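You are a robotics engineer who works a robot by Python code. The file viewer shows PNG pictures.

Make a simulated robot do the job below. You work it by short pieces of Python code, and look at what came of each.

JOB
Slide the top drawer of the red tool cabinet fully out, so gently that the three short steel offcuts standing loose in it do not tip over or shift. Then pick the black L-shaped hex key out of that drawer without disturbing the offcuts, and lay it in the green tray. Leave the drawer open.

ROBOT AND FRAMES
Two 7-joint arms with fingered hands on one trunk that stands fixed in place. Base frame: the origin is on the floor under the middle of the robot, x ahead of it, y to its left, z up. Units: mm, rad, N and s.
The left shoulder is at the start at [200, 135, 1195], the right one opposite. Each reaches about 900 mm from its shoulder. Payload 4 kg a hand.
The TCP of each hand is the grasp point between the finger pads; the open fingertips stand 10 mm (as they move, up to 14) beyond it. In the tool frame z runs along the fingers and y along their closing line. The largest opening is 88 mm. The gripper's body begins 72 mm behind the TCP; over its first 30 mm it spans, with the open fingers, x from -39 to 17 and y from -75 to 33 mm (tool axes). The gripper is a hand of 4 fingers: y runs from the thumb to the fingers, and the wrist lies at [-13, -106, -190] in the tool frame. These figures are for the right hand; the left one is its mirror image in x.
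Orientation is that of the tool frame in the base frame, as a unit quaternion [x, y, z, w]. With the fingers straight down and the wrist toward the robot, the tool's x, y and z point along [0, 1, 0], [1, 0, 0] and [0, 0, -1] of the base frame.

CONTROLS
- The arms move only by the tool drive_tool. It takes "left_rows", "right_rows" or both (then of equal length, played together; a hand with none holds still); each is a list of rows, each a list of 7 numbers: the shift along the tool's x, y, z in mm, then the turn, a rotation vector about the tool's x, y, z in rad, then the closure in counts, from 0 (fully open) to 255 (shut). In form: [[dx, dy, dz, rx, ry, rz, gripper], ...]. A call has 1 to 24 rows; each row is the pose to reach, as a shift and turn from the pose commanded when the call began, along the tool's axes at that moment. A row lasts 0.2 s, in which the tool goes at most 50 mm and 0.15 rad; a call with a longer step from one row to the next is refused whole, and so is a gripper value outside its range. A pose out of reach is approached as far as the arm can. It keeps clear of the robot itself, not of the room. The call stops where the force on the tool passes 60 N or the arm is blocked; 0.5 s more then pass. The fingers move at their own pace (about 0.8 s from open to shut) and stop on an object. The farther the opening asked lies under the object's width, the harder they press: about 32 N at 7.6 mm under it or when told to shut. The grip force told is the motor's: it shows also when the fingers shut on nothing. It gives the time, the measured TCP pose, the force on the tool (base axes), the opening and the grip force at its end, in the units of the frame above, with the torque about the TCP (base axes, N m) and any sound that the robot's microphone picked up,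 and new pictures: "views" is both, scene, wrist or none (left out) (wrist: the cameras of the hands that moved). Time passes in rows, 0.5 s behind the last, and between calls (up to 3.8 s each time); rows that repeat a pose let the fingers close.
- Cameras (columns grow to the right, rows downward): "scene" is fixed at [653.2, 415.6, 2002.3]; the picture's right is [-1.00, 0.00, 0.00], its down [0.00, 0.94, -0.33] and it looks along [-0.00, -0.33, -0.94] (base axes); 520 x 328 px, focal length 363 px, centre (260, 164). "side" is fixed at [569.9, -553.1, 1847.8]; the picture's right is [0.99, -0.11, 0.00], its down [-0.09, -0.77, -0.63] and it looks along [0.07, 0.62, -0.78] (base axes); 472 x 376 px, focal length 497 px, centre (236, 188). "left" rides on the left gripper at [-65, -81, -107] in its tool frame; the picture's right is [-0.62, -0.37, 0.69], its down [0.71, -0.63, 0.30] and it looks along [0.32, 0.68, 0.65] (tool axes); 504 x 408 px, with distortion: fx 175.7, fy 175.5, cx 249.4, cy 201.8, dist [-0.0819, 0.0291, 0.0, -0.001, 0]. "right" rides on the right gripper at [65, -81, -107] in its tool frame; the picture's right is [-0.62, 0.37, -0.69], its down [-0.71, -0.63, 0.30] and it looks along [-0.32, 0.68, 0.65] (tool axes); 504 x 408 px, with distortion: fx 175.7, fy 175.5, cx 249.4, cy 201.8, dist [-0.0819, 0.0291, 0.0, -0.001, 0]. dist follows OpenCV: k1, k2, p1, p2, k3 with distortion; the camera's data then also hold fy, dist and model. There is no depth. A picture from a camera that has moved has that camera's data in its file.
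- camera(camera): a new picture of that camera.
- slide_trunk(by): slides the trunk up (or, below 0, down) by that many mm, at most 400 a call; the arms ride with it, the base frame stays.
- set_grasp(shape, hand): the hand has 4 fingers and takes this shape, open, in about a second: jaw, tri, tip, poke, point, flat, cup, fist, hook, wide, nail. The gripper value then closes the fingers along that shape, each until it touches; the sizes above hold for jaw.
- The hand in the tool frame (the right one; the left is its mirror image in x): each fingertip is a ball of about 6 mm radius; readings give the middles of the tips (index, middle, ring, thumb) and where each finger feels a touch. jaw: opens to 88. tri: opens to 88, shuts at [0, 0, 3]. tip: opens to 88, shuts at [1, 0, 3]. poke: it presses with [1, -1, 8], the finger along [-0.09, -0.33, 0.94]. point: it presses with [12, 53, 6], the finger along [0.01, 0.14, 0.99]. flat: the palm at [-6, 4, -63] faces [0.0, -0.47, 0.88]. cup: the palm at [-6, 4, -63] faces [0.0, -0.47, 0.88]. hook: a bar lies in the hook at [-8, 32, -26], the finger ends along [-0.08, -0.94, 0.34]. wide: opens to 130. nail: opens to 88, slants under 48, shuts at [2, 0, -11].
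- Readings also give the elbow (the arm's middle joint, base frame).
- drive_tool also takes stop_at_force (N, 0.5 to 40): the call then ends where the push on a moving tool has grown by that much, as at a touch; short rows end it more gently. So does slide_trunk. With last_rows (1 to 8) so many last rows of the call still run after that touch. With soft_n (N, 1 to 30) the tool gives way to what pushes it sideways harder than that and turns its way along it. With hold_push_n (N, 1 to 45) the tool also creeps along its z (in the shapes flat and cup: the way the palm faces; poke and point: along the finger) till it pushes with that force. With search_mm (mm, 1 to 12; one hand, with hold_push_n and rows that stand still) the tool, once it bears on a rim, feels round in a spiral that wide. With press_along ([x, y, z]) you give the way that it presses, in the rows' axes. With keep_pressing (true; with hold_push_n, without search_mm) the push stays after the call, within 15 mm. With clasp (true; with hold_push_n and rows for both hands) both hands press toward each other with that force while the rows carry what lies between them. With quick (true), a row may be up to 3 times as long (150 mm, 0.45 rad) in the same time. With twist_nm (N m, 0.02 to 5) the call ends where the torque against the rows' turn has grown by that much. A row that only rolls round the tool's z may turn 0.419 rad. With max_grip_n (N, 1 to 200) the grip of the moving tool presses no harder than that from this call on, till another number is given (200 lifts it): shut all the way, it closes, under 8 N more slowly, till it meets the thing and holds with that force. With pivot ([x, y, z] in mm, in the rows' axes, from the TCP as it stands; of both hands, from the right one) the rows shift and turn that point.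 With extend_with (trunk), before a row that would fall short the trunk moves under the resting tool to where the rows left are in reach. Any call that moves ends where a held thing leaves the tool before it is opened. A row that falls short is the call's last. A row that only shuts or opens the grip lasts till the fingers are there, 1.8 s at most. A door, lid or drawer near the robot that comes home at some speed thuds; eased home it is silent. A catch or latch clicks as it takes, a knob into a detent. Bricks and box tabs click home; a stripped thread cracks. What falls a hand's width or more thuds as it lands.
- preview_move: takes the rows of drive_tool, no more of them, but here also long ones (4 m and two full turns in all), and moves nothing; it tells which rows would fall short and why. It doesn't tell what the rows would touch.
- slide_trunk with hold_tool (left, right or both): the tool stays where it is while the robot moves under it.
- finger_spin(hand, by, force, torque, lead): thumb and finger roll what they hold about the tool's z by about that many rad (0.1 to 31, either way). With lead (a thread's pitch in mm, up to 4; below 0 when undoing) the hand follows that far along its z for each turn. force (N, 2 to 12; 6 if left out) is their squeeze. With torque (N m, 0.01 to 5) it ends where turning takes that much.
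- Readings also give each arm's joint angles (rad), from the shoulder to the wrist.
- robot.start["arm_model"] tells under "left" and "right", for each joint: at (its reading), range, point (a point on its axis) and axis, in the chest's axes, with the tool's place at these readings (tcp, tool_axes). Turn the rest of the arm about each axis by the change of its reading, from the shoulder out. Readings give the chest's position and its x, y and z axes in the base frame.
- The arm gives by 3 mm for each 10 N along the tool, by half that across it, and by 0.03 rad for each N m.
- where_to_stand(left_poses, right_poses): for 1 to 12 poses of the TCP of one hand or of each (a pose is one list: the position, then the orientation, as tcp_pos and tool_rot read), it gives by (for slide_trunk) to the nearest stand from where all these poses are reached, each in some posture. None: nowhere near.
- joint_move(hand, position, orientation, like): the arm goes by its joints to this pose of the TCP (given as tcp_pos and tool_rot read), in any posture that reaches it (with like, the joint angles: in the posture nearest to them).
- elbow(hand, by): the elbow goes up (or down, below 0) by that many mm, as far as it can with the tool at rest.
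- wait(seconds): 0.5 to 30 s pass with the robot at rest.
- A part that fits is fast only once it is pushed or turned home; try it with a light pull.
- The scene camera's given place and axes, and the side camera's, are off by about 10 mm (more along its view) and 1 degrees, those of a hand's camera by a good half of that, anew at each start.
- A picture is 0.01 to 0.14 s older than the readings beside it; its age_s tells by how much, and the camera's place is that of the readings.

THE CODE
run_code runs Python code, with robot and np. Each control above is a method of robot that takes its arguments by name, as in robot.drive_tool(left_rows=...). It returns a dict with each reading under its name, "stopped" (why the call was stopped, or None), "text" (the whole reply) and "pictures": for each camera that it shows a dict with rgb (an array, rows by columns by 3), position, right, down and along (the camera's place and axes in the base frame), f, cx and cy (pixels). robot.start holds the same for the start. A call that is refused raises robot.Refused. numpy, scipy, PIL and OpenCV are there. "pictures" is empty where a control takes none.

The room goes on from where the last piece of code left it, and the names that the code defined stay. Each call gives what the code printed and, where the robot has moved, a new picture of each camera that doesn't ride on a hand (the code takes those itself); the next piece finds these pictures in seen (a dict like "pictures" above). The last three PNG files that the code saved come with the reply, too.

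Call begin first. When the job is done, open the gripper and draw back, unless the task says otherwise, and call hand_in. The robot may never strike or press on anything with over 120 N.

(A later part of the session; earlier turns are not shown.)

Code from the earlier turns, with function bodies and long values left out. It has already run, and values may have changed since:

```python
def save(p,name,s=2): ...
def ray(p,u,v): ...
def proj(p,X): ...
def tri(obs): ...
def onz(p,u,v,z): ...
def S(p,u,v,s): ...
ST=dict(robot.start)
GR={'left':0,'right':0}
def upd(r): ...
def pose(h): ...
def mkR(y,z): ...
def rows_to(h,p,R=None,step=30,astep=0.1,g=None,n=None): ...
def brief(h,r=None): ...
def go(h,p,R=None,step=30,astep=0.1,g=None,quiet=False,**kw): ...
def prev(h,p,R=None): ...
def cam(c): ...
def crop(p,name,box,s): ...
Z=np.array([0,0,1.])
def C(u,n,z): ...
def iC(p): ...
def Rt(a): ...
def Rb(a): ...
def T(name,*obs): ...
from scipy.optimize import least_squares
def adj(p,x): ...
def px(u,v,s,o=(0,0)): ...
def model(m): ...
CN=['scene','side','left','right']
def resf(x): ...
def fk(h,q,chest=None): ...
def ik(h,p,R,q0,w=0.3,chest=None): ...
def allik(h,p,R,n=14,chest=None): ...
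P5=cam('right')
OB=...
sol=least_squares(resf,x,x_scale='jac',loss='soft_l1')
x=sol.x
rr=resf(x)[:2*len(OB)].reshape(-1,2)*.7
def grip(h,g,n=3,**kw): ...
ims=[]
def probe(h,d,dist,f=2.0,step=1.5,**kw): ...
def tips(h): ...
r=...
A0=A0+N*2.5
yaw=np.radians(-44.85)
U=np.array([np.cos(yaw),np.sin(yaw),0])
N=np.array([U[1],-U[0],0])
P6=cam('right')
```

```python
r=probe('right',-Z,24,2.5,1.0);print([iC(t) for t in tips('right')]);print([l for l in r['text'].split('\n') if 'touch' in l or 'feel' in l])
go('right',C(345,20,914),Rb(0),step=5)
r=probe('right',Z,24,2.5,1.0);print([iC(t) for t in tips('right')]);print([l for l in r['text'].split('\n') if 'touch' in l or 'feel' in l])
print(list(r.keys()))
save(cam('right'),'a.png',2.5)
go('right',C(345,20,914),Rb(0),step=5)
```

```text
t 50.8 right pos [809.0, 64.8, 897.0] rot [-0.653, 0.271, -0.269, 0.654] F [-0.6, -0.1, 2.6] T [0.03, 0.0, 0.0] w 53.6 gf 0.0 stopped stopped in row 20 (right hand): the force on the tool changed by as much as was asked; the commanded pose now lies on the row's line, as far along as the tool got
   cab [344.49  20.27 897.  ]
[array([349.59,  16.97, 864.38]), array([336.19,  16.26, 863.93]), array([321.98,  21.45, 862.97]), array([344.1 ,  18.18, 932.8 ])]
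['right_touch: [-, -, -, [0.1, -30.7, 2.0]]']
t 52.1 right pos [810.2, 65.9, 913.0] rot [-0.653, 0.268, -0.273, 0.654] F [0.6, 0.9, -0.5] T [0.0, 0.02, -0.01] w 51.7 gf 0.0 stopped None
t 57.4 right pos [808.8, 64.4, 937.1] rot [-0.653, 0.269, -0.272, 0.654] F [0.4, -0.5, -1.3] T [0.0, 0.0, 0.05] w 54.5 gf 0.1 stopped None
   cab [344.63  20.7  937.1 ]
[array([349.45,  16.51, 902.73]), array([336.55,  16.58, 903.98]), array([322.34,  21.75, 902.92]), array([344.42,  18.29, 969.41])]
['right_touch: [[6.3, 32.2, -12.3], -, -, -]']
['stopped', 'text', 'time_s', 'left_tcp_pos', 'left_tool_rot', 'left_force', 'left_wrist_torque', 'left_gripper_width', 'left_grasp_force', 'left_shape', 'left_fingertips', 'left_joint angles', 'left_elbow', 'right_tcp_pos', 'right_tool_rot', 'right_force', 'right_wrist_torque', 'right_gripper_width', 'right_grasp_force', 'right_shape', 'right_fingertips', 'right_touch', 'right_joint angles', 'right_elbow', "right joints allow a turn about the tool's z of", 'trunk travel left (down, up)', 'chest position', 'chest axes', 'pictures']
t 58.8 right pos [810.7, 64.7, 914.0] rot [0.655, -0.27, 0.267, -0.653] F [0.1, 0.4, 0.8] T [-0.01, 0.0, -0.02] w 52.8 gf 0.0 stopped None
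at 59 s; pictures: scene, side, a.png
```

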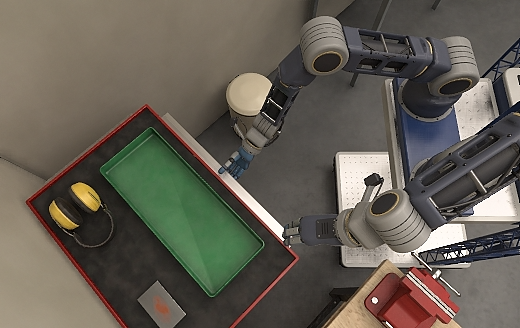

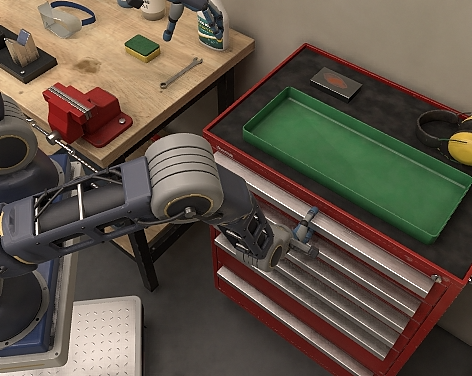

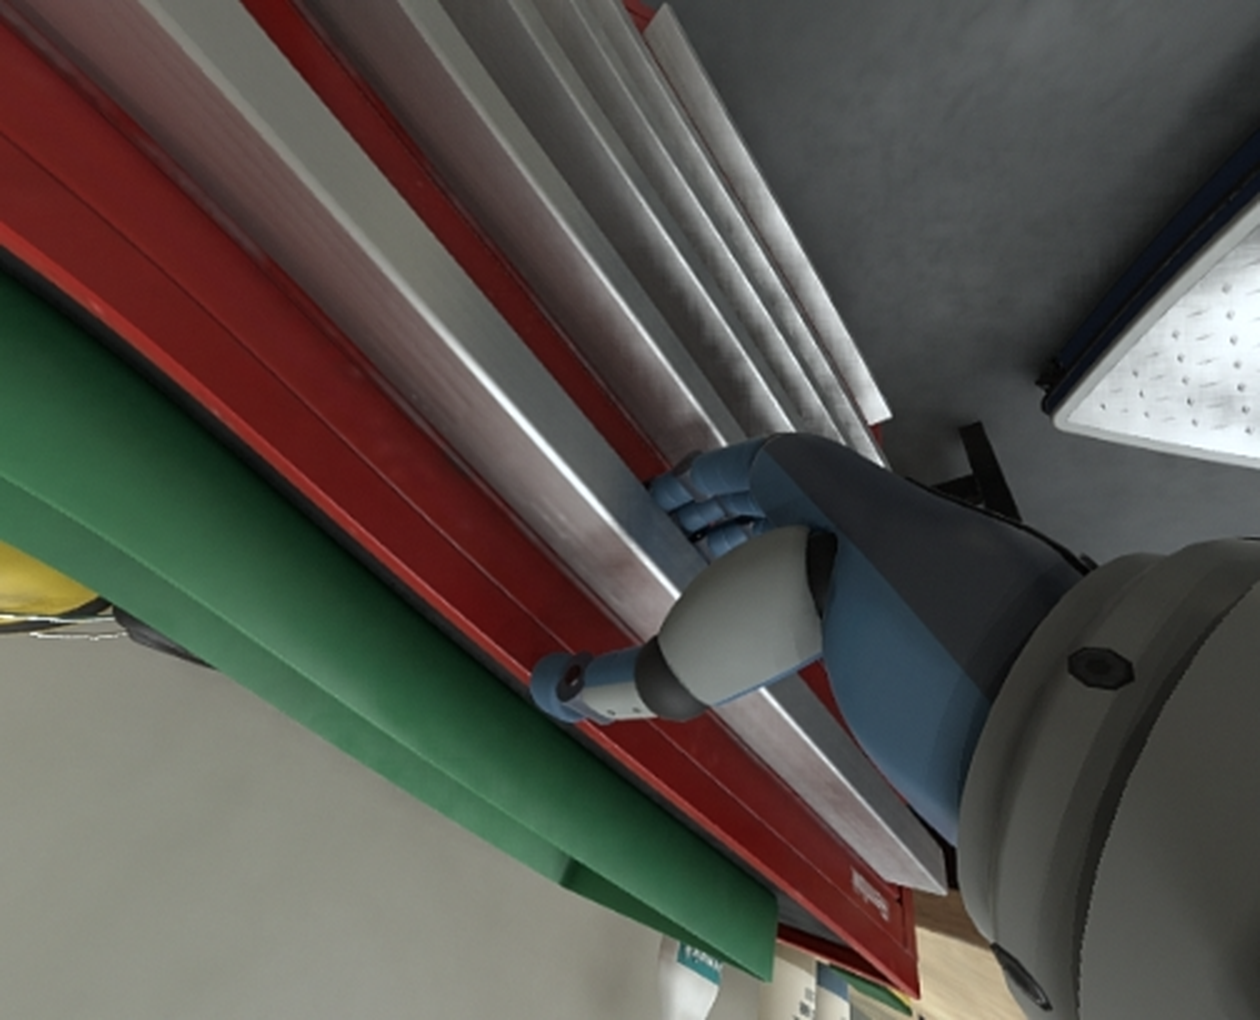

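```python
go('right',C(345,20,918),Rb(0),step=3)
def st(h,r=None):
    r=r or ST;brief(h,r);print('   cab',iC(pose(h)[0]),'Fcab',np.array([np.dot(r[h+'_force'],a) for a in (U,N,Z)]),'touch',r.get(h+'_touch'),[l for l in r['text'].split('\n') if 'sound' in l or 'hear' in l or 'micro' in l])
r=grip('right',150,4);st('right',r)
r=grip('right',255,6,max_grip_n=6);st('right',r);print(r['right_fingertips'])
r=grip('right',255,4,max_grip_n=15);st('right',r);print(r['right_fingertips'])
r=grip('right',255,4,max_grip_n=28);st('right',r);print(r['right_fingertips'])
save(cam('right'),'a.png',2.5)
```

```text
t 59.4 right pos [809.8, 64.6, 919.0] rot [-0.653, 0.27, -0.272, 0.653] F [-0.1, -1.0, 0.7] T [0.01, -0.01, 0.02] w 52.8 gf 0.1 stopped None
t 61.0 right pos [809.7, 64.6, 918.6] rot [-0.653, 0.269, -0.272, 0.654] F [-0.4, -0.1, -0.3] T [0.02, -0.04, 0.02] w 36.7 gf 0.0 stopped None
   cab [345.12  19.92 918.6 ] Fcab [-0.21  0.35 -0.3 ] touch None []
t 63.4 right pos [810.1, 64.9, 918.6] rot [-0.652, 0.268, -0.272, 0.655] F [1.7, 0.9, 0.1] T [0.06, -0.11, -0.02] w 9.6 gf 5.6 stopped None
   cab [345.2   19.43 918.6 ] Fcab [ 0.57 -1.84  0.1 ] touch [[6.1, 14.1, -11.0], [-10.0, 14.4, -11.4], [-24.8, 13.8, -11.3], [0.6, -9.8, 1.8]] []
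[[4.6, 10.4, 3.1], [-10.0, 4.3, 2.9], [-23.2, 7.9, 0.0], [-0.1, -12.9, 2.4]]
t 64.3 right pos [809.6, 65.2, 918.6] rot [-0.65, 0.269, -0.273, 0.656] F [0.5, 1.2, -0.9] T [0.15, -0.2, -0.01] w 7.8 gf 14.7 stopped None
   cab [344.63  19.57 918.6 ] Fcab [-0.49 -1.2  -0.9 ] touch [[6.3, 13.7, -10.8], [-8.7, 14.1, -10.6], [-24.9, 14.4, -10.4], [-0.3, -9.1, 1.6]] []
[[5.1, 9.6, 2.3], [-8.9, 4.4, 2.2], [-22.8, 7.6, 0.3], [0.0, -13.7, 2.0]]
t 65.2 right pos [810.1, 66.1, 918.7] rot [-0.648, 0.268, -0.273, 0.658] F [0.2, 3.8, 0.6] T [0.38, -0.38, -0.03] w 5.2 gf 27.9 stopped None
   cab [344.35  18.58 918.7 ] Fcab [-2.54 -2.84  0.6 ] touch [[7.3, 14.4, -11.8], [-9.4, 13.4, -11.4], [-24.3, 14.2, -12.2], [0.8, -9.4, 2.6]] []
[[6.4, 7.7, 1.7], [-9.3, 2.2, 1.7], [-22.5, 5.7, -1.9], [0.0, -13.7, 2.0]]
at 65 s; pictures: scene, side, a.png
```

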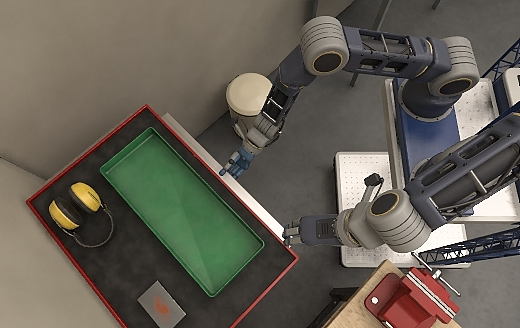

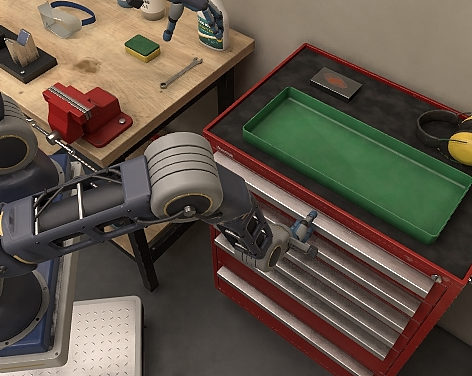

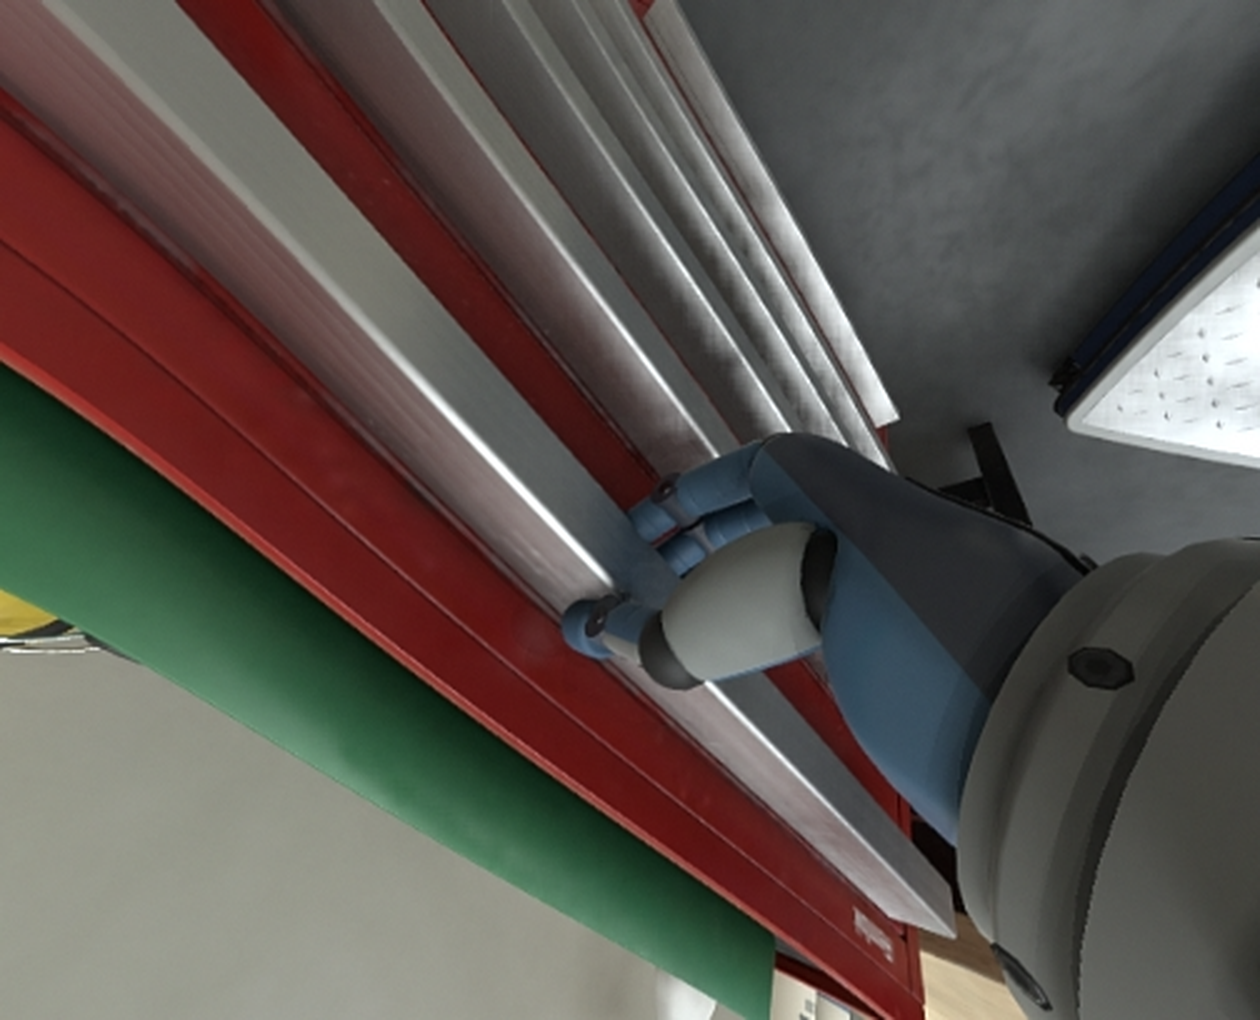

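```python
Rc=Rb(0)
def pull(dist,n=24,du=0,dz=0,smooth=True,**kw):
    d=Rc.inv().apply(N*dist+U*du+Z*dz)
    s=np.arange(1,n+1)/n
    if smooth:
        v=np.minimum(1,np.minimum(np.arange(n)+.5,n-.5-np.arange(n))/(n/4));s=np.cumsum(v)/v.sum()
    rows=[[*map(float,d*k),0,0,0,GR['right']] for k in s]
    r=upd(robot.drive_tool(right_rows=rows,**kw));st('right',r);return r
for i in range(4):
    r=pull(2,12,smooth=False)
    if np.linalg.norm(r['right_force'])>20:break
print(r['right_fingertips'])
save(cam('right'),'a.png',2.5)
```

```text
t 67.8 right pos [809.7, 66.7, 918.1] rot [-0.648, 0.267, -0.274, 0.659] F [4.7, 4.6, -0.5] T [0.36, -0.4, -0.03] w 4.9 gf 28.1 stopped None
   cab [343.64  18.43 918.1 ] Fcab [ 0.09 -6.58 -0.5 ] touch [[7.3, 13.1, -12.6], [-7.5, 13.6, -11.9], [-24.4, 13.6, -12.1], [0.4, -8.7, 2.1]] []
t 70.3 right pos [809.3, 66.2, 918.2] rot [-0.648, 0.266, -0.273, 0.66] F [4.4, 5.3, -0.6] T [0.39, -0.36, -0.06] w 4.8 gf 27.5 stopped None
   cab [343.71  19.07 918.2 ] Fcab [-0.62 -6.86 -0.6 ] touch [[6.9, 14.2, -11.9], [-8.4, 14.2, -11.8], [-24.6, 14.2, -11.9], [-0.4, -9.6, 2.3]] []
t 72.8 right pos [808.5, 64.5, 918.0] rot [-0.647, 0.267, -0.275, 0.66] F [7.7, 6.4, 0.7] T [0.37, -0.37, -0.01] w 4.3 gf 28.0 stopped None
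   cab [344.34  20.84 918.  ] Fcab [ 0.95 -9.97  0.7 ] touch [[6.6, 15.1, -11.3], [-7.9, 13.9, -11.0], [-23.6, 13.6, -11.2], [-0.5, -9.5, 2.2]] []
t 75.3 right pos [807.3, 63.1, 918.2] rot [-0.648, 0.264, -0.274, 0.659] F [6.8, 6.4, -0.3] T [0.29, -0.45, -0.02] w 4.6 gf 27.7 stopped None
   cab [344.48  22.68 918.2 ] Fcab [ 0.31 -9.33 -0.3 ] touch [[6.0, 15.2, -13.1], [-10.3, 14.8, -11.4], [-24.1, 15.2, -12.4], [-0.2, -8.7, 2.1]] []
[[4.8, 9.1, 3.4], [-9.4, 3.9, 3.3], [-21.9, 7.0, -0.3], [-0.4, -12.2, 2.4]]
at 75 s; pictures: scene, side, a.png
```

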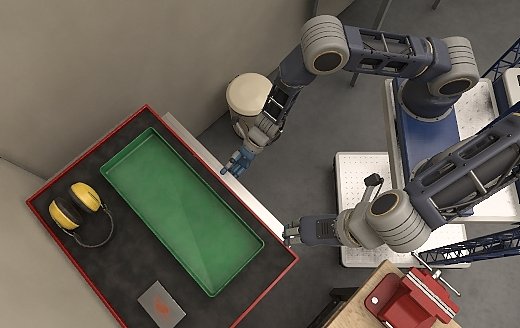

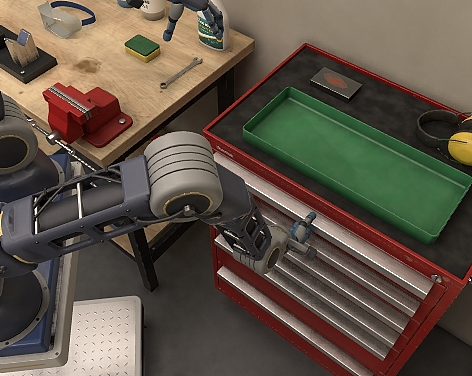

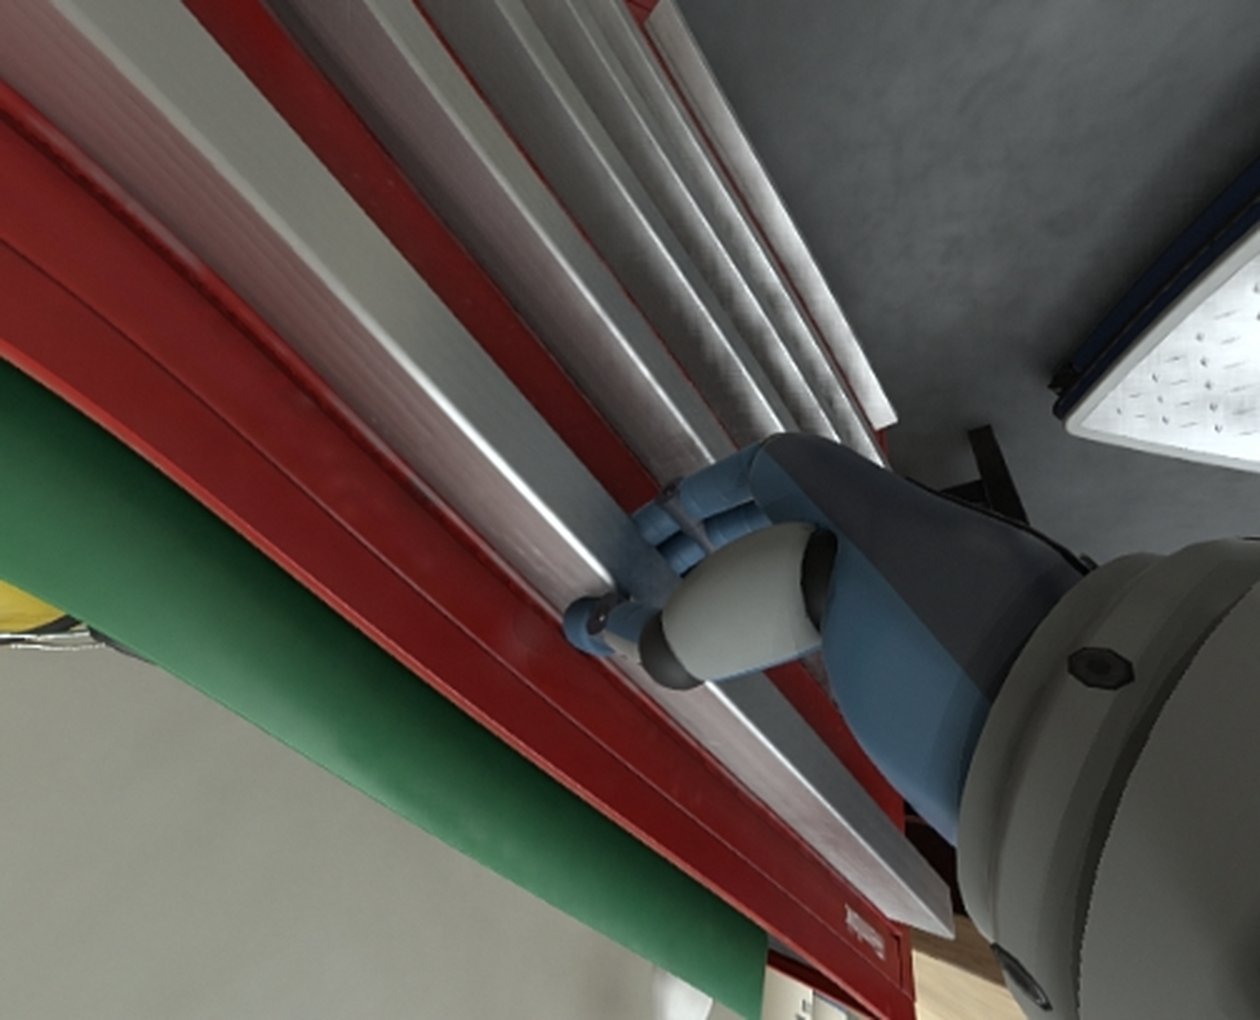

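```python
for d in (4,4,5,6,8,10):
    r=pull(d,24,smooth=False)
    if np.linalg.norm(r['right_force'])>22 or r['stopped']:break
print(r['right_fingertips'])
save(cam('right'),'a.png',2)
```

```text
t 80.2 right pos [804.9, 60.5, 919.4] rot [-0.647, 0.266, -0.274, 0.66] F [6.4, 4.7, -0.5] T [0.32, -0.41, -0.03] w 4.6 gf 28.4 stopped None
   cab [344.61  26.21 919.4 ] Fcab [ 1.22 -7.85 -0.5 ] touch [[5.9, 14.3, -11.1], [-11.2, 15.2, -11.9], [-24.0, 15.1, -11.9], [-0.4, -8.8, 1.9]] []
t 85.4 right pos [799.5, 55.7, 918.5] rot [-0.648, 0.268, -0.274, 0.658] F [4.5, 2.9, 0.5] T [0.34, -0.4, -0.01] w 3.6 gf 28.1 stopped None
   cab [344.17  33.42 918.5 ] Fcab [ 1.15 -5.23  0.5 ] touch [[6.6, 14.7, -11.4], [-11.4, 15.0, -12.5], [-24.7, 15.7, -12.1], [0.2, -8.9, 1.7]] []
t 90.3 right pos [796.9, 51.7, 919.1] rot [-0.648, 0.266, -0.274, 0.659] F [3.2, 2.5, -0.2] T [0.34, -0.41, -0.02] w 4.2 gf 28.0 stopped None
   cab [345.15  38.09 919.1 ] Fcab [ 0.51 -4.03 -0.2 ] touch [[6.2, 15.0, -12.3], [-9.9, 15.3, -12.1], [-25.4, 15.1, -11.5], [-0.9, -9.3, 1.9]] []
t 95.2 right pos [790.9, 47.2, 920.1] rot [-0.647, 0.266, -0.274, 0.66] F [3.6, 2.4, 0.1] T [0.4, -0.38, -0.05] w 4.8 gf 28.3 stopped None
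   cab [344.07  45.52 920.1 ] Fcab [ 0.86 -4.24  0.1 ] touch [[5.8, 15.2, -11.3], [-9.2, 14.9, -12.6], [-24.4, 15.3, -11.6], [-1.7, -8.5, 2.7]] []
t 100.1 right pos [785.2, 42.0, 919.0] rot [-0.647, 0.266, -0.273, 0.66] F [1.7, 3.1, 1.2] T [0.4, -0.37, -0.07] w 4.1 gf 28.4 stopped None
   cab [343.69  53.22 919.  ] Fcab [-0.98 -3.4   1.2 ] touch [[7.7, 14.8, -11.4], [-7.6, 14.9, -12.4], [-24.3, 14.8, -11.6], [0.3, -9.1, 2.0]] []
t 105.1 right pos [777.2, 35.4, 918.4] rot [-0.647, 0.266, -0.274, 0.66] F [2.1, 4.3, 0.5] T [0.39, -0.37, -0.09] w 3.9 gf 28.1 stopped None
   cab [342.68  63.54 918.4 ] Fcab [-1.54 -4.53  0.5 ] touch [[8.7, 15.4, -12.5], [-8.3, 15.2, -12.0], [-24.3, 14.6, -12.2], [-0.6, -8.6, 1.9]] []
[[6.8, 9.4, 3.0], [-8.0, 2.7, 3.2], [-22.8, 7.2, -0.6], [0.6, -12.3, 1.5]]
at 105 s; pictures: scene, side, a.png
```

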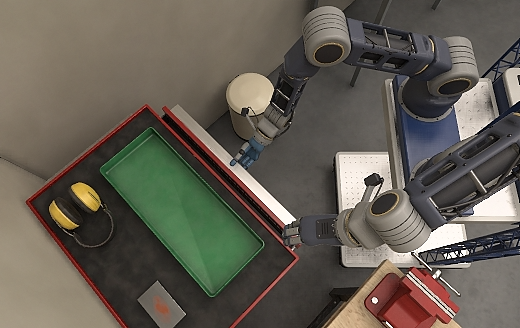

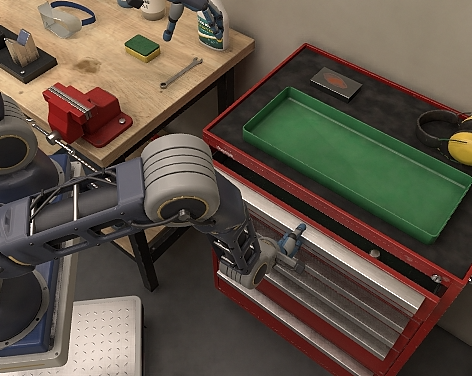

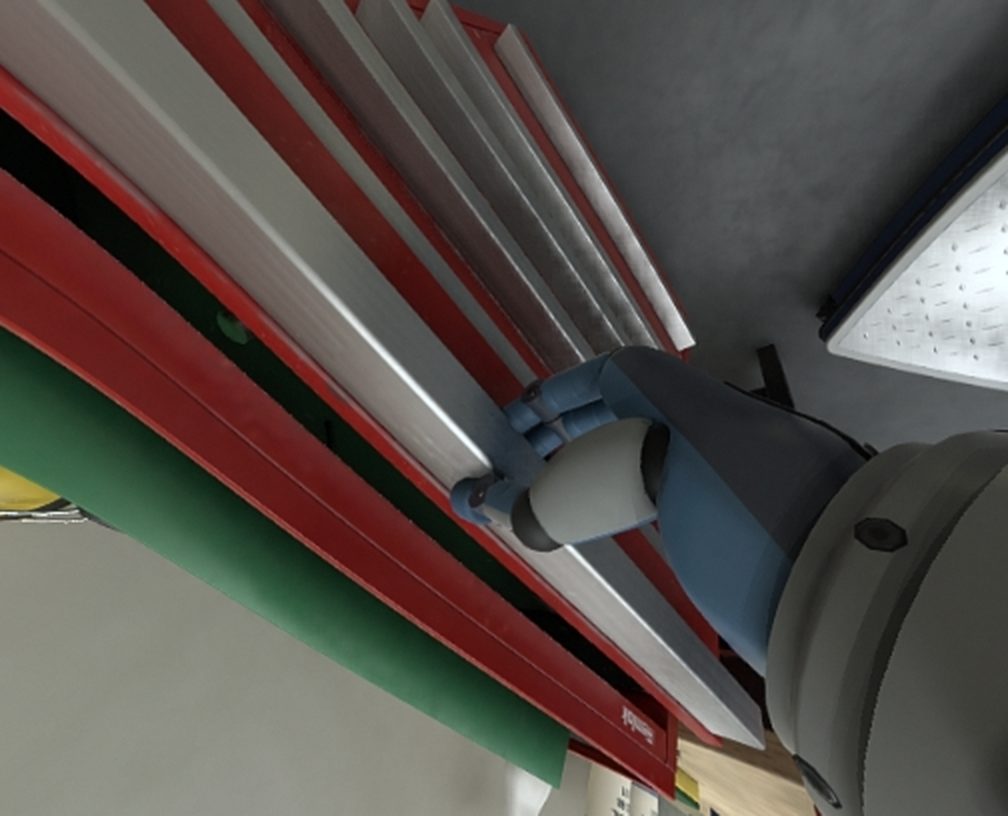

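```python
def Fc(h='right'):return np.array([np.dot(ST[h+'_force'],a) for a in (U,N,Z)])
for i in range(5):
    f=Fc();du=np.clip(f[0]*.25,-1,1) if abs(f[0])>1.2 else 0;dz=np.clip(f[2]*.2,-1,1) if abs(f[2])>1.2 else 0
    r=pull(30,24,du,dz)
    if np.linalg.norm(r['right_force'])>12 or r['stopped']:break
print(ST['right_joint angles'],ST['chest position'])
Q1={c:cam(c) for c in CN}
save(Q1['right'],'a.png',2);save(Q1['left'],'b.png',2.5);save(Q1['side'],'c.png',3)
```

```text
t 110.1 right pos [757.0, 13.5, 919.3] rot [-0.647, 0.267, -0.275, 0.659] F [2.3, 2.3, 2.0] T [0.38, -0.37, -0.04] w 4.4 gf 28.0 stopped None
   cab [343.8   93.32 919.3 ] Fcab [ 0.01 -3.25  2.  ] touch [[6.9, 14.2, -11.8], [-8.2, 15.4, -12.4], [-23.5, 15.3, -12.3], [1.5, -9.1, 1.8]] []
t 115.0 right pos [736.0, -6.9, 918.9] rot [-0.646, 0.266, -0.274, 0.66] F [2.4, 2.6, 0.3] T [0.38, -0.39, -0.05] w 4.4 gf 27.9 stopped None
   cab [343.3  122.59 918.9 ] Fcab [-0.13 -3.54  0.3 ] touch [[6.9, 15.0, -13.6], [-8.0, 15.1, -13.3], [-24.1, 15.6, -12.5], [0.1, -9.3, 2.3]] []
t 120.2 right pos [714.7, -27.8, 919.7] rot [-0.646, 0.268, -0.275, 0.66] F [3.0, 3.0, 0.0] T [0.42, -0.39, -0.02] w 4.4 gf 28.4 stopped None
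   cab [342.94 152.43 919.7 ] Fcab [ 0.01 -4.24  0.  ] touch [[7.1, 14.6, -13.3], [-8.0, 14.7, -12.8], [-24.1, 15.2, -12.7], [-0.1, -9.3, 1.5]] []
t 125.2 right pos [692.6, -50.2, 919.2] rot [-0.647, 0.266, -0.274, 0.66] F [2.6, 3.1, 1.7] T [0.38, -0.41, -0.02] w 4.4 gf 28.3 stopped None
   cab [343.07 183.89 919.2 ] Fcab [-0.34 -4.03  1.7 ] touch [[6.8, 15.0, -13.4], [-8.0, 14.5, -13.2], [-24.3, 14.9, -13.8], [0.6, -9.0, 2.2]] []
t 130.5 right pos [672.1, -70.0, 918.8] rot [-0.647, 0.266, -0.275, 0.66] F [3.7, 2.7, -0.5] T [0.42, -0.38, -0.1] w 4.4 gf 27.8 stopped None
   cab [342.5  212.39 918.8 ] Fcab [ 0.72 -4.52 -0.5 ] touch [[6.8, 15.0, -13.3], [-8.4, 15.2, -12.5], [-23.8, 15.5, -13.3], [0.0, -9.2, 1.7]] []
[0.171, 1.042, -0.019, 2.208, 2.227, 1.026, -0.099] [201.1, 0.3, 1193.7]
at 130 s; pictures: scene, side, a.png, b.png, c.png
```

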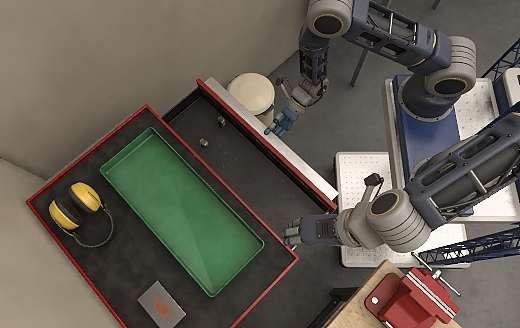

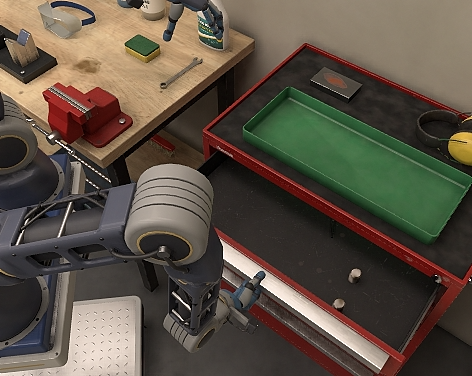

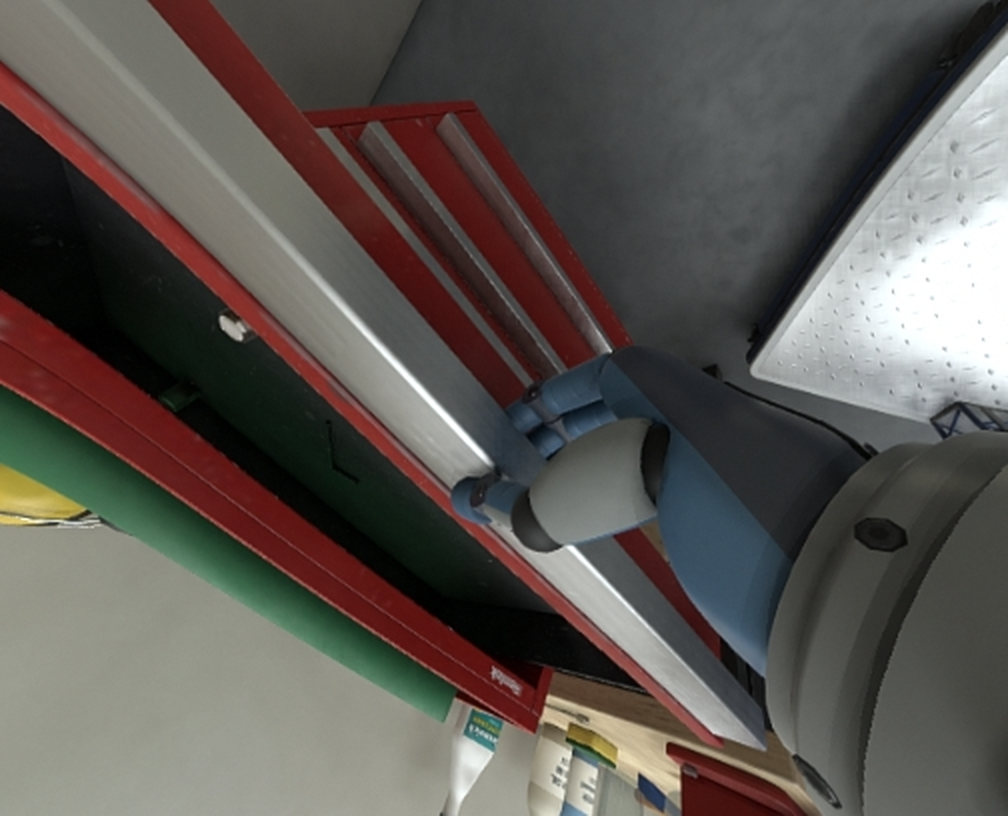

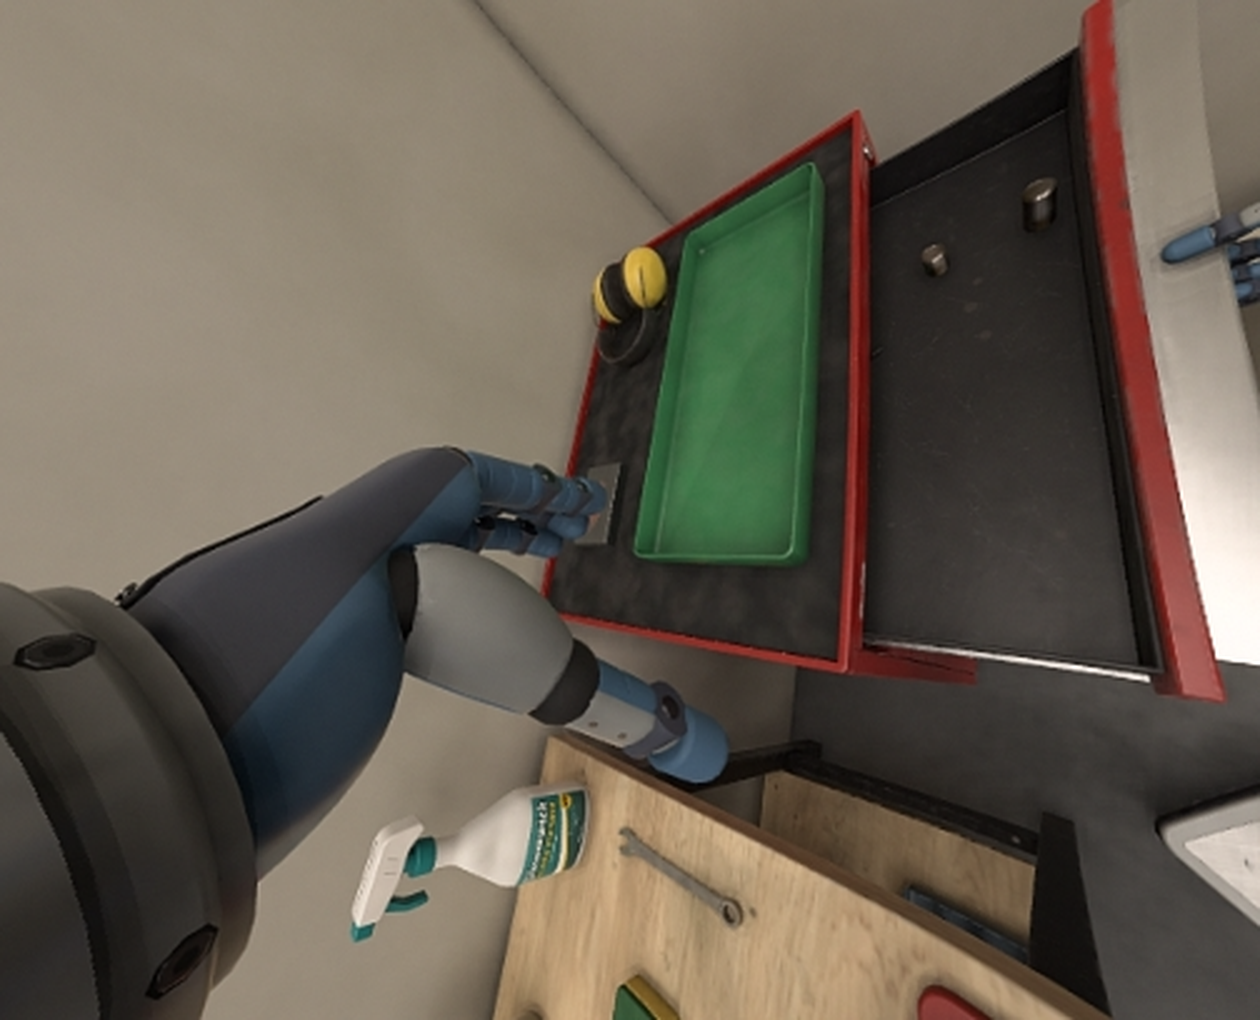

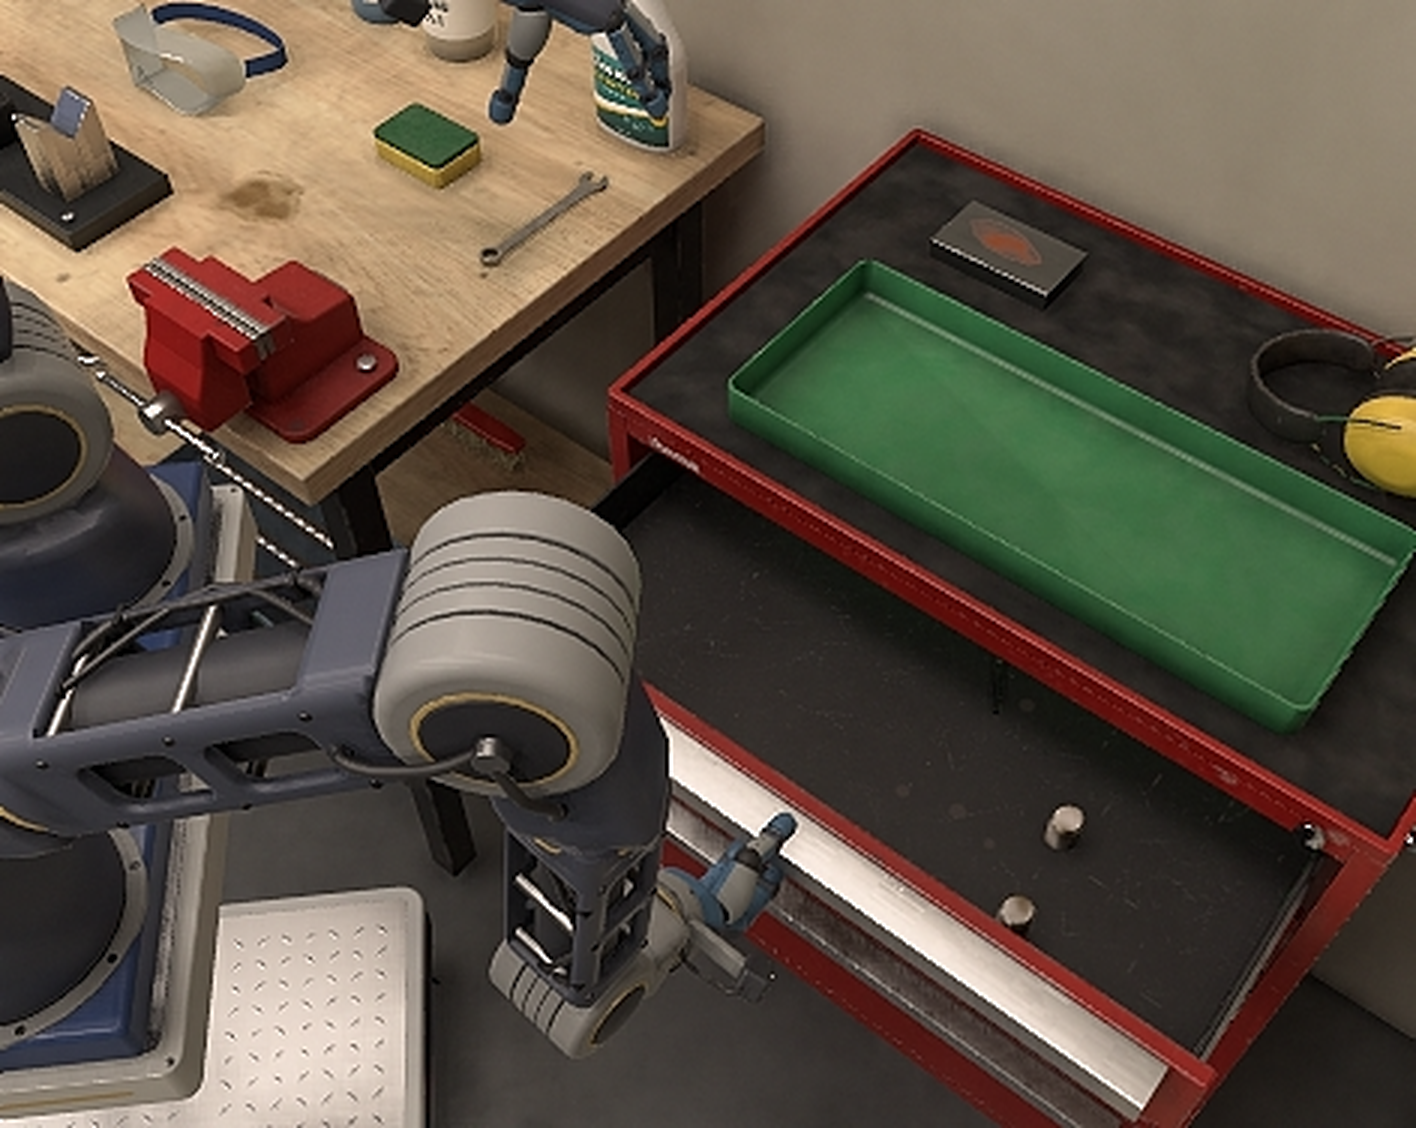

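```python
for i in range(6):
    f=Fc();du=np.clip(f[0]*.25,-1,1) if abs(f[0])>1.2 else 0;dz=np.clip(f[2]*.2,-1,1) if abs(f[2])>1.2 else 0
    r=pull(20,24,du,dz,stop_at_force=7)
    if np.linalg.norm(r['right_force'])>10 or r['stopped']:break
print(ST['right_joint angles'],ST['chest position'])
Q2={c:cam(c) for c in CN}
save(Q2['right'],'a.png',2);save(Q2['scene'],'b.png',3)
```

```text
t 135.4 right pos [657.5, -84.6, 919.9] rot [-0.646, 0.266, -0.275, 0.661] F [3.2, 2.4, 0.3] T [0.41, -0.44, -0.05] w 4.3 gf 28.1 stopped None
   cab [342.45 233.04 919.9 ] Fcab [ 0.58 -3.96  0.3 ] touch [[7.4, 15.3, -12.8], [-10.5, 14.9, -14.1], [-24.8, 14.4, -13.5], [-0.5, -7.5, 1.0]] []
t 140.4 right pos [644.6, -98.9, 920.1] rot [-0.647, 0.266, -0.274, 0.66] F [4.6, 1.3, 0.6] T [0.4, -0.43, 0.02] w 4.5 gf 28.0 stopped None
   cab [343.39 252.27 920.1 ] Fcab [ 2.34 -4.17  0.6 ] touch [[6.3, 15.2, -13.3], [-10.2, 14.7, -12.9], [-23.7, 15.6, -13.2], [-0.2, -7.5, 0.6]] []
t 145.4 right pos [630.9, -113.8, 920.3] rot [-0.646, 0.267, -0.273, 0.661] F [2.8, 2.8, 0.2] T [0.5, -0.33, -0.03] w 4.1 gf 27.8 stopped None
   cab [344.18 272.5  920.3 ] Fcab [ 0.01 -3.96  0.2 ] touch [[8.9, 15.8, -13.0], [-10.9, 15.0, -12.4], [-23.7, 15.3, -13.0], [0.3, -8.2, 0.9]] []
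t 150.4 right pos [617.0, -127.7, 919.5] rot [-0.647, 0.265, -0.274, 0.661] F [2.3, 2.2, 0.5] T [0.44, -0.41, -0.05] w 4.3 gf 28.0 stopped None
   cab [344.13 292.16 919.5 ] Fcab [ 0.08 -3.18  0.5 ] touch [[6.9, 14.6, -13.9], [-9.6, 15.2, -14.7], [-23.3, 14.9, -13.3], [0.2, -7.9, 1.7]] []
t 155.4 right pos [601.9, -142.6, 919.9] rot [-0.645, 0.265, -0.274, 0.662] F [2.6, 3.3, 4.7] T [0.39, -0.42, -0.05] w 4.0 gf 27.6 stopped None
   cab [343.93 313.37 919.9 ] Fcab [-0.48 -4.17  4.7 ] touch [[6.3, 14.3, -13.0], [-8.8, 14.6, -14.1], [-24.3, 15.2, -13.9], [-0.7, -8.6, 0.5]] []
t 160.4 right pos [587.7, -154.9, 918.9] rot [-0.646, 0.266, -0.274, 0.661] F [2.7, 3.3, 0.8] T [0.44, -0.43, -0.06] w 4.1 gf 28.2 stopped None
   cab [342.54 332.1  918.9 ] Fcab [-0.41 -4.24  0.8 ] touch [[7.1, 14.9, -14.3], [-9.7, 15.3, -14.1], [-25.0, 15.5, -13.3], [0.4, -8.2, 1.0]] []
[0.38, 1.066, -0.168, 2.354, 1.988, 1.185, -0.234] [201.0, 0.2, 1193.7]
at 160 s; pictures: scene, side, a.png, b.png
```

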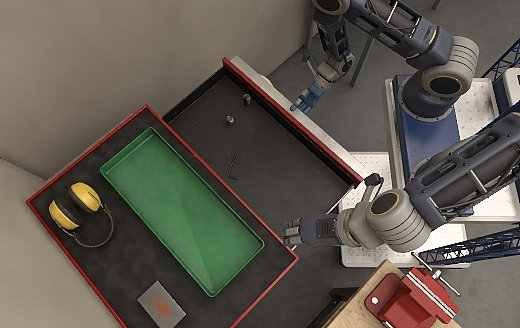

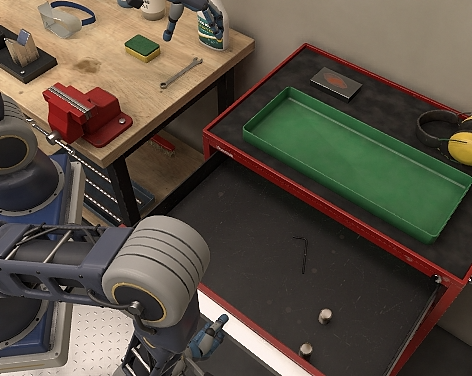

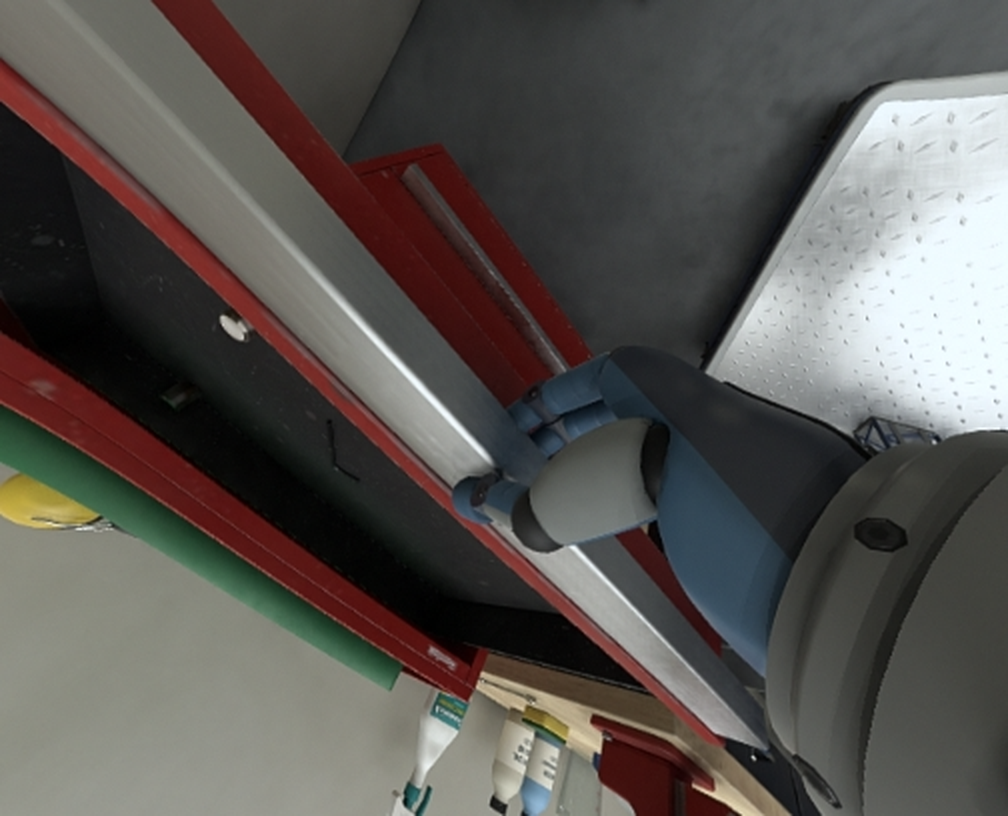

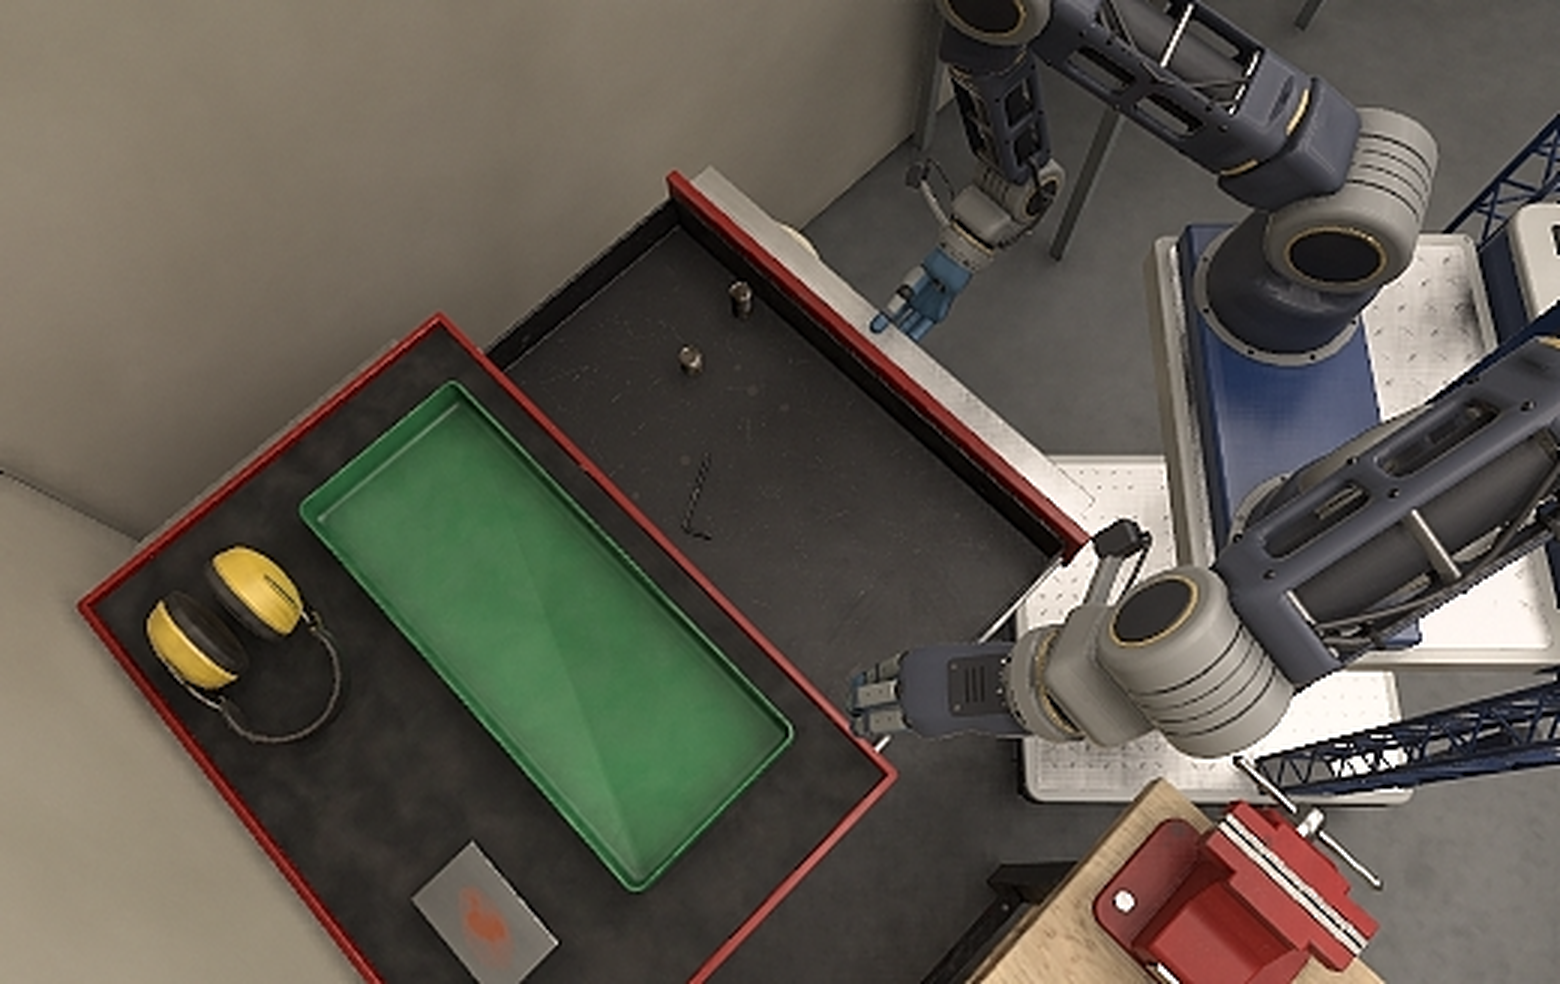

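```python
for i in range(6):
    f=Fc();du=np.clip(f[0]*.25,-1,1) if abs(f[0])>1.2 else 0;dz=np.clip(f[2]*.2,-1,1) if abs(f[2])>1.2 else 0
    r=pull(12,24,du,dz,stop_at_force=7)
    if np.linalg.norm(r['right_force'])>9 or r['stopped']:break
print(ST['right_joint angles'],ST['chest position'])
Q3={c:cam(c) for c in CN}
save(Q3['right'],'a.png',2);save(Q3['scene'],'b.png',3)
```

```text
t 165.4 right pos [579.6, -164.3, 919.9] rot [-0.646, 0.266, -0.274, 0.66] F [3.1, 2.0, 1.9] T [0.41, -0.45, -0.03] w 4.2 gf 28.2 stopped None
   cab [343.43 344.48 919.9 ] Fcab [ 0.79 -3.6   1.9 ] touch [[6.5, 16.0, -14.3], [-9.7, 15.1, -13.9], [-24.5, 14.3, -13.7], [0.6, -8.3, 0.4]] []
t 170.4 right pos [571.9, -172.3, 920.2] rot [-0.647, 0.267, -0.274, 0.66] F [3.9, 1.3, 0.0] T [0.5, -0.44, 0.02] w 4.2 gf 28.1 stopped None
   cab [343.61 355.58 920.2 ] Fcab [ 1.85 -3.67  0.  ] touch [[6.0, 16.3, -13.4], [-10.2, 15.7, -13.9], [-24.0, 16.0, -14.4], [-0.5, -7.9, 1.4]] []
t 175.4 right pos [562.2, -181.9, 920.8] rot [-0.647, 0.267, -0.273, 0.66] F [3.8, 2.2, 1.7] T [0.44, -0.39, -0.02] w 4.2 gf 27.5 stopped None
   cab [343.5  369.23 920.8 ] Fcab [ 1.14 -4.24  1.7 ] touch [[6.3, 15.7, -14.2], [-10.5, 16.1, -14.1], [-24.1, 15.2, -13.2], [-0.2, -7.9, 0.5]] []
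t 180.4 right pos [552.7, -189.4, 919.4] rot [-0.646, 0.267, -0.273, 0.66] F [1.8, 3.2, 1.6] T [0.45, -0.41, -0.03] w 4.1 gf 28.5 stopped None
   cab [342.06 381.25 919.4 ] Fcab [-0.98 -3.54  1.6 ] touch [[7.0, 15.8, -13.9], [-9.9, 15.8, -14.4], [-23.7, 16.1, -14.1], [0.0, -7.9, 0.6]] []
t 185.5 right pos [546.3, -197.3, 921.1] rot [-0.643, 0.267, -0.274, 0.664] F [1.5, 1.5, -2.3] T [0.47, -0.41, -0.03] w 4.3 gf 27.4 stopped stopped in row 23 (right hand): the force on the tool changed by as much as was asked; the commanded pose now lies on the row's line, as far along as the tool got
   cab [343.09 391.36 921.1 ] Fcab [ 0.01 -2.12 -2.3 ] touch [[7.2, 16.2, -14.7], [-10.1, 16.1, -14.9], [-24.8, 16.4, -15.3], [0.9, -7.0, 1.0]] []
[0.496, 1.087, -0.253, 2.374, 1.833, 1.241, -0.281] [200.9, -0.0, 1193.7]
at 185 s; pictures: scene, side, a.png, b.png
```

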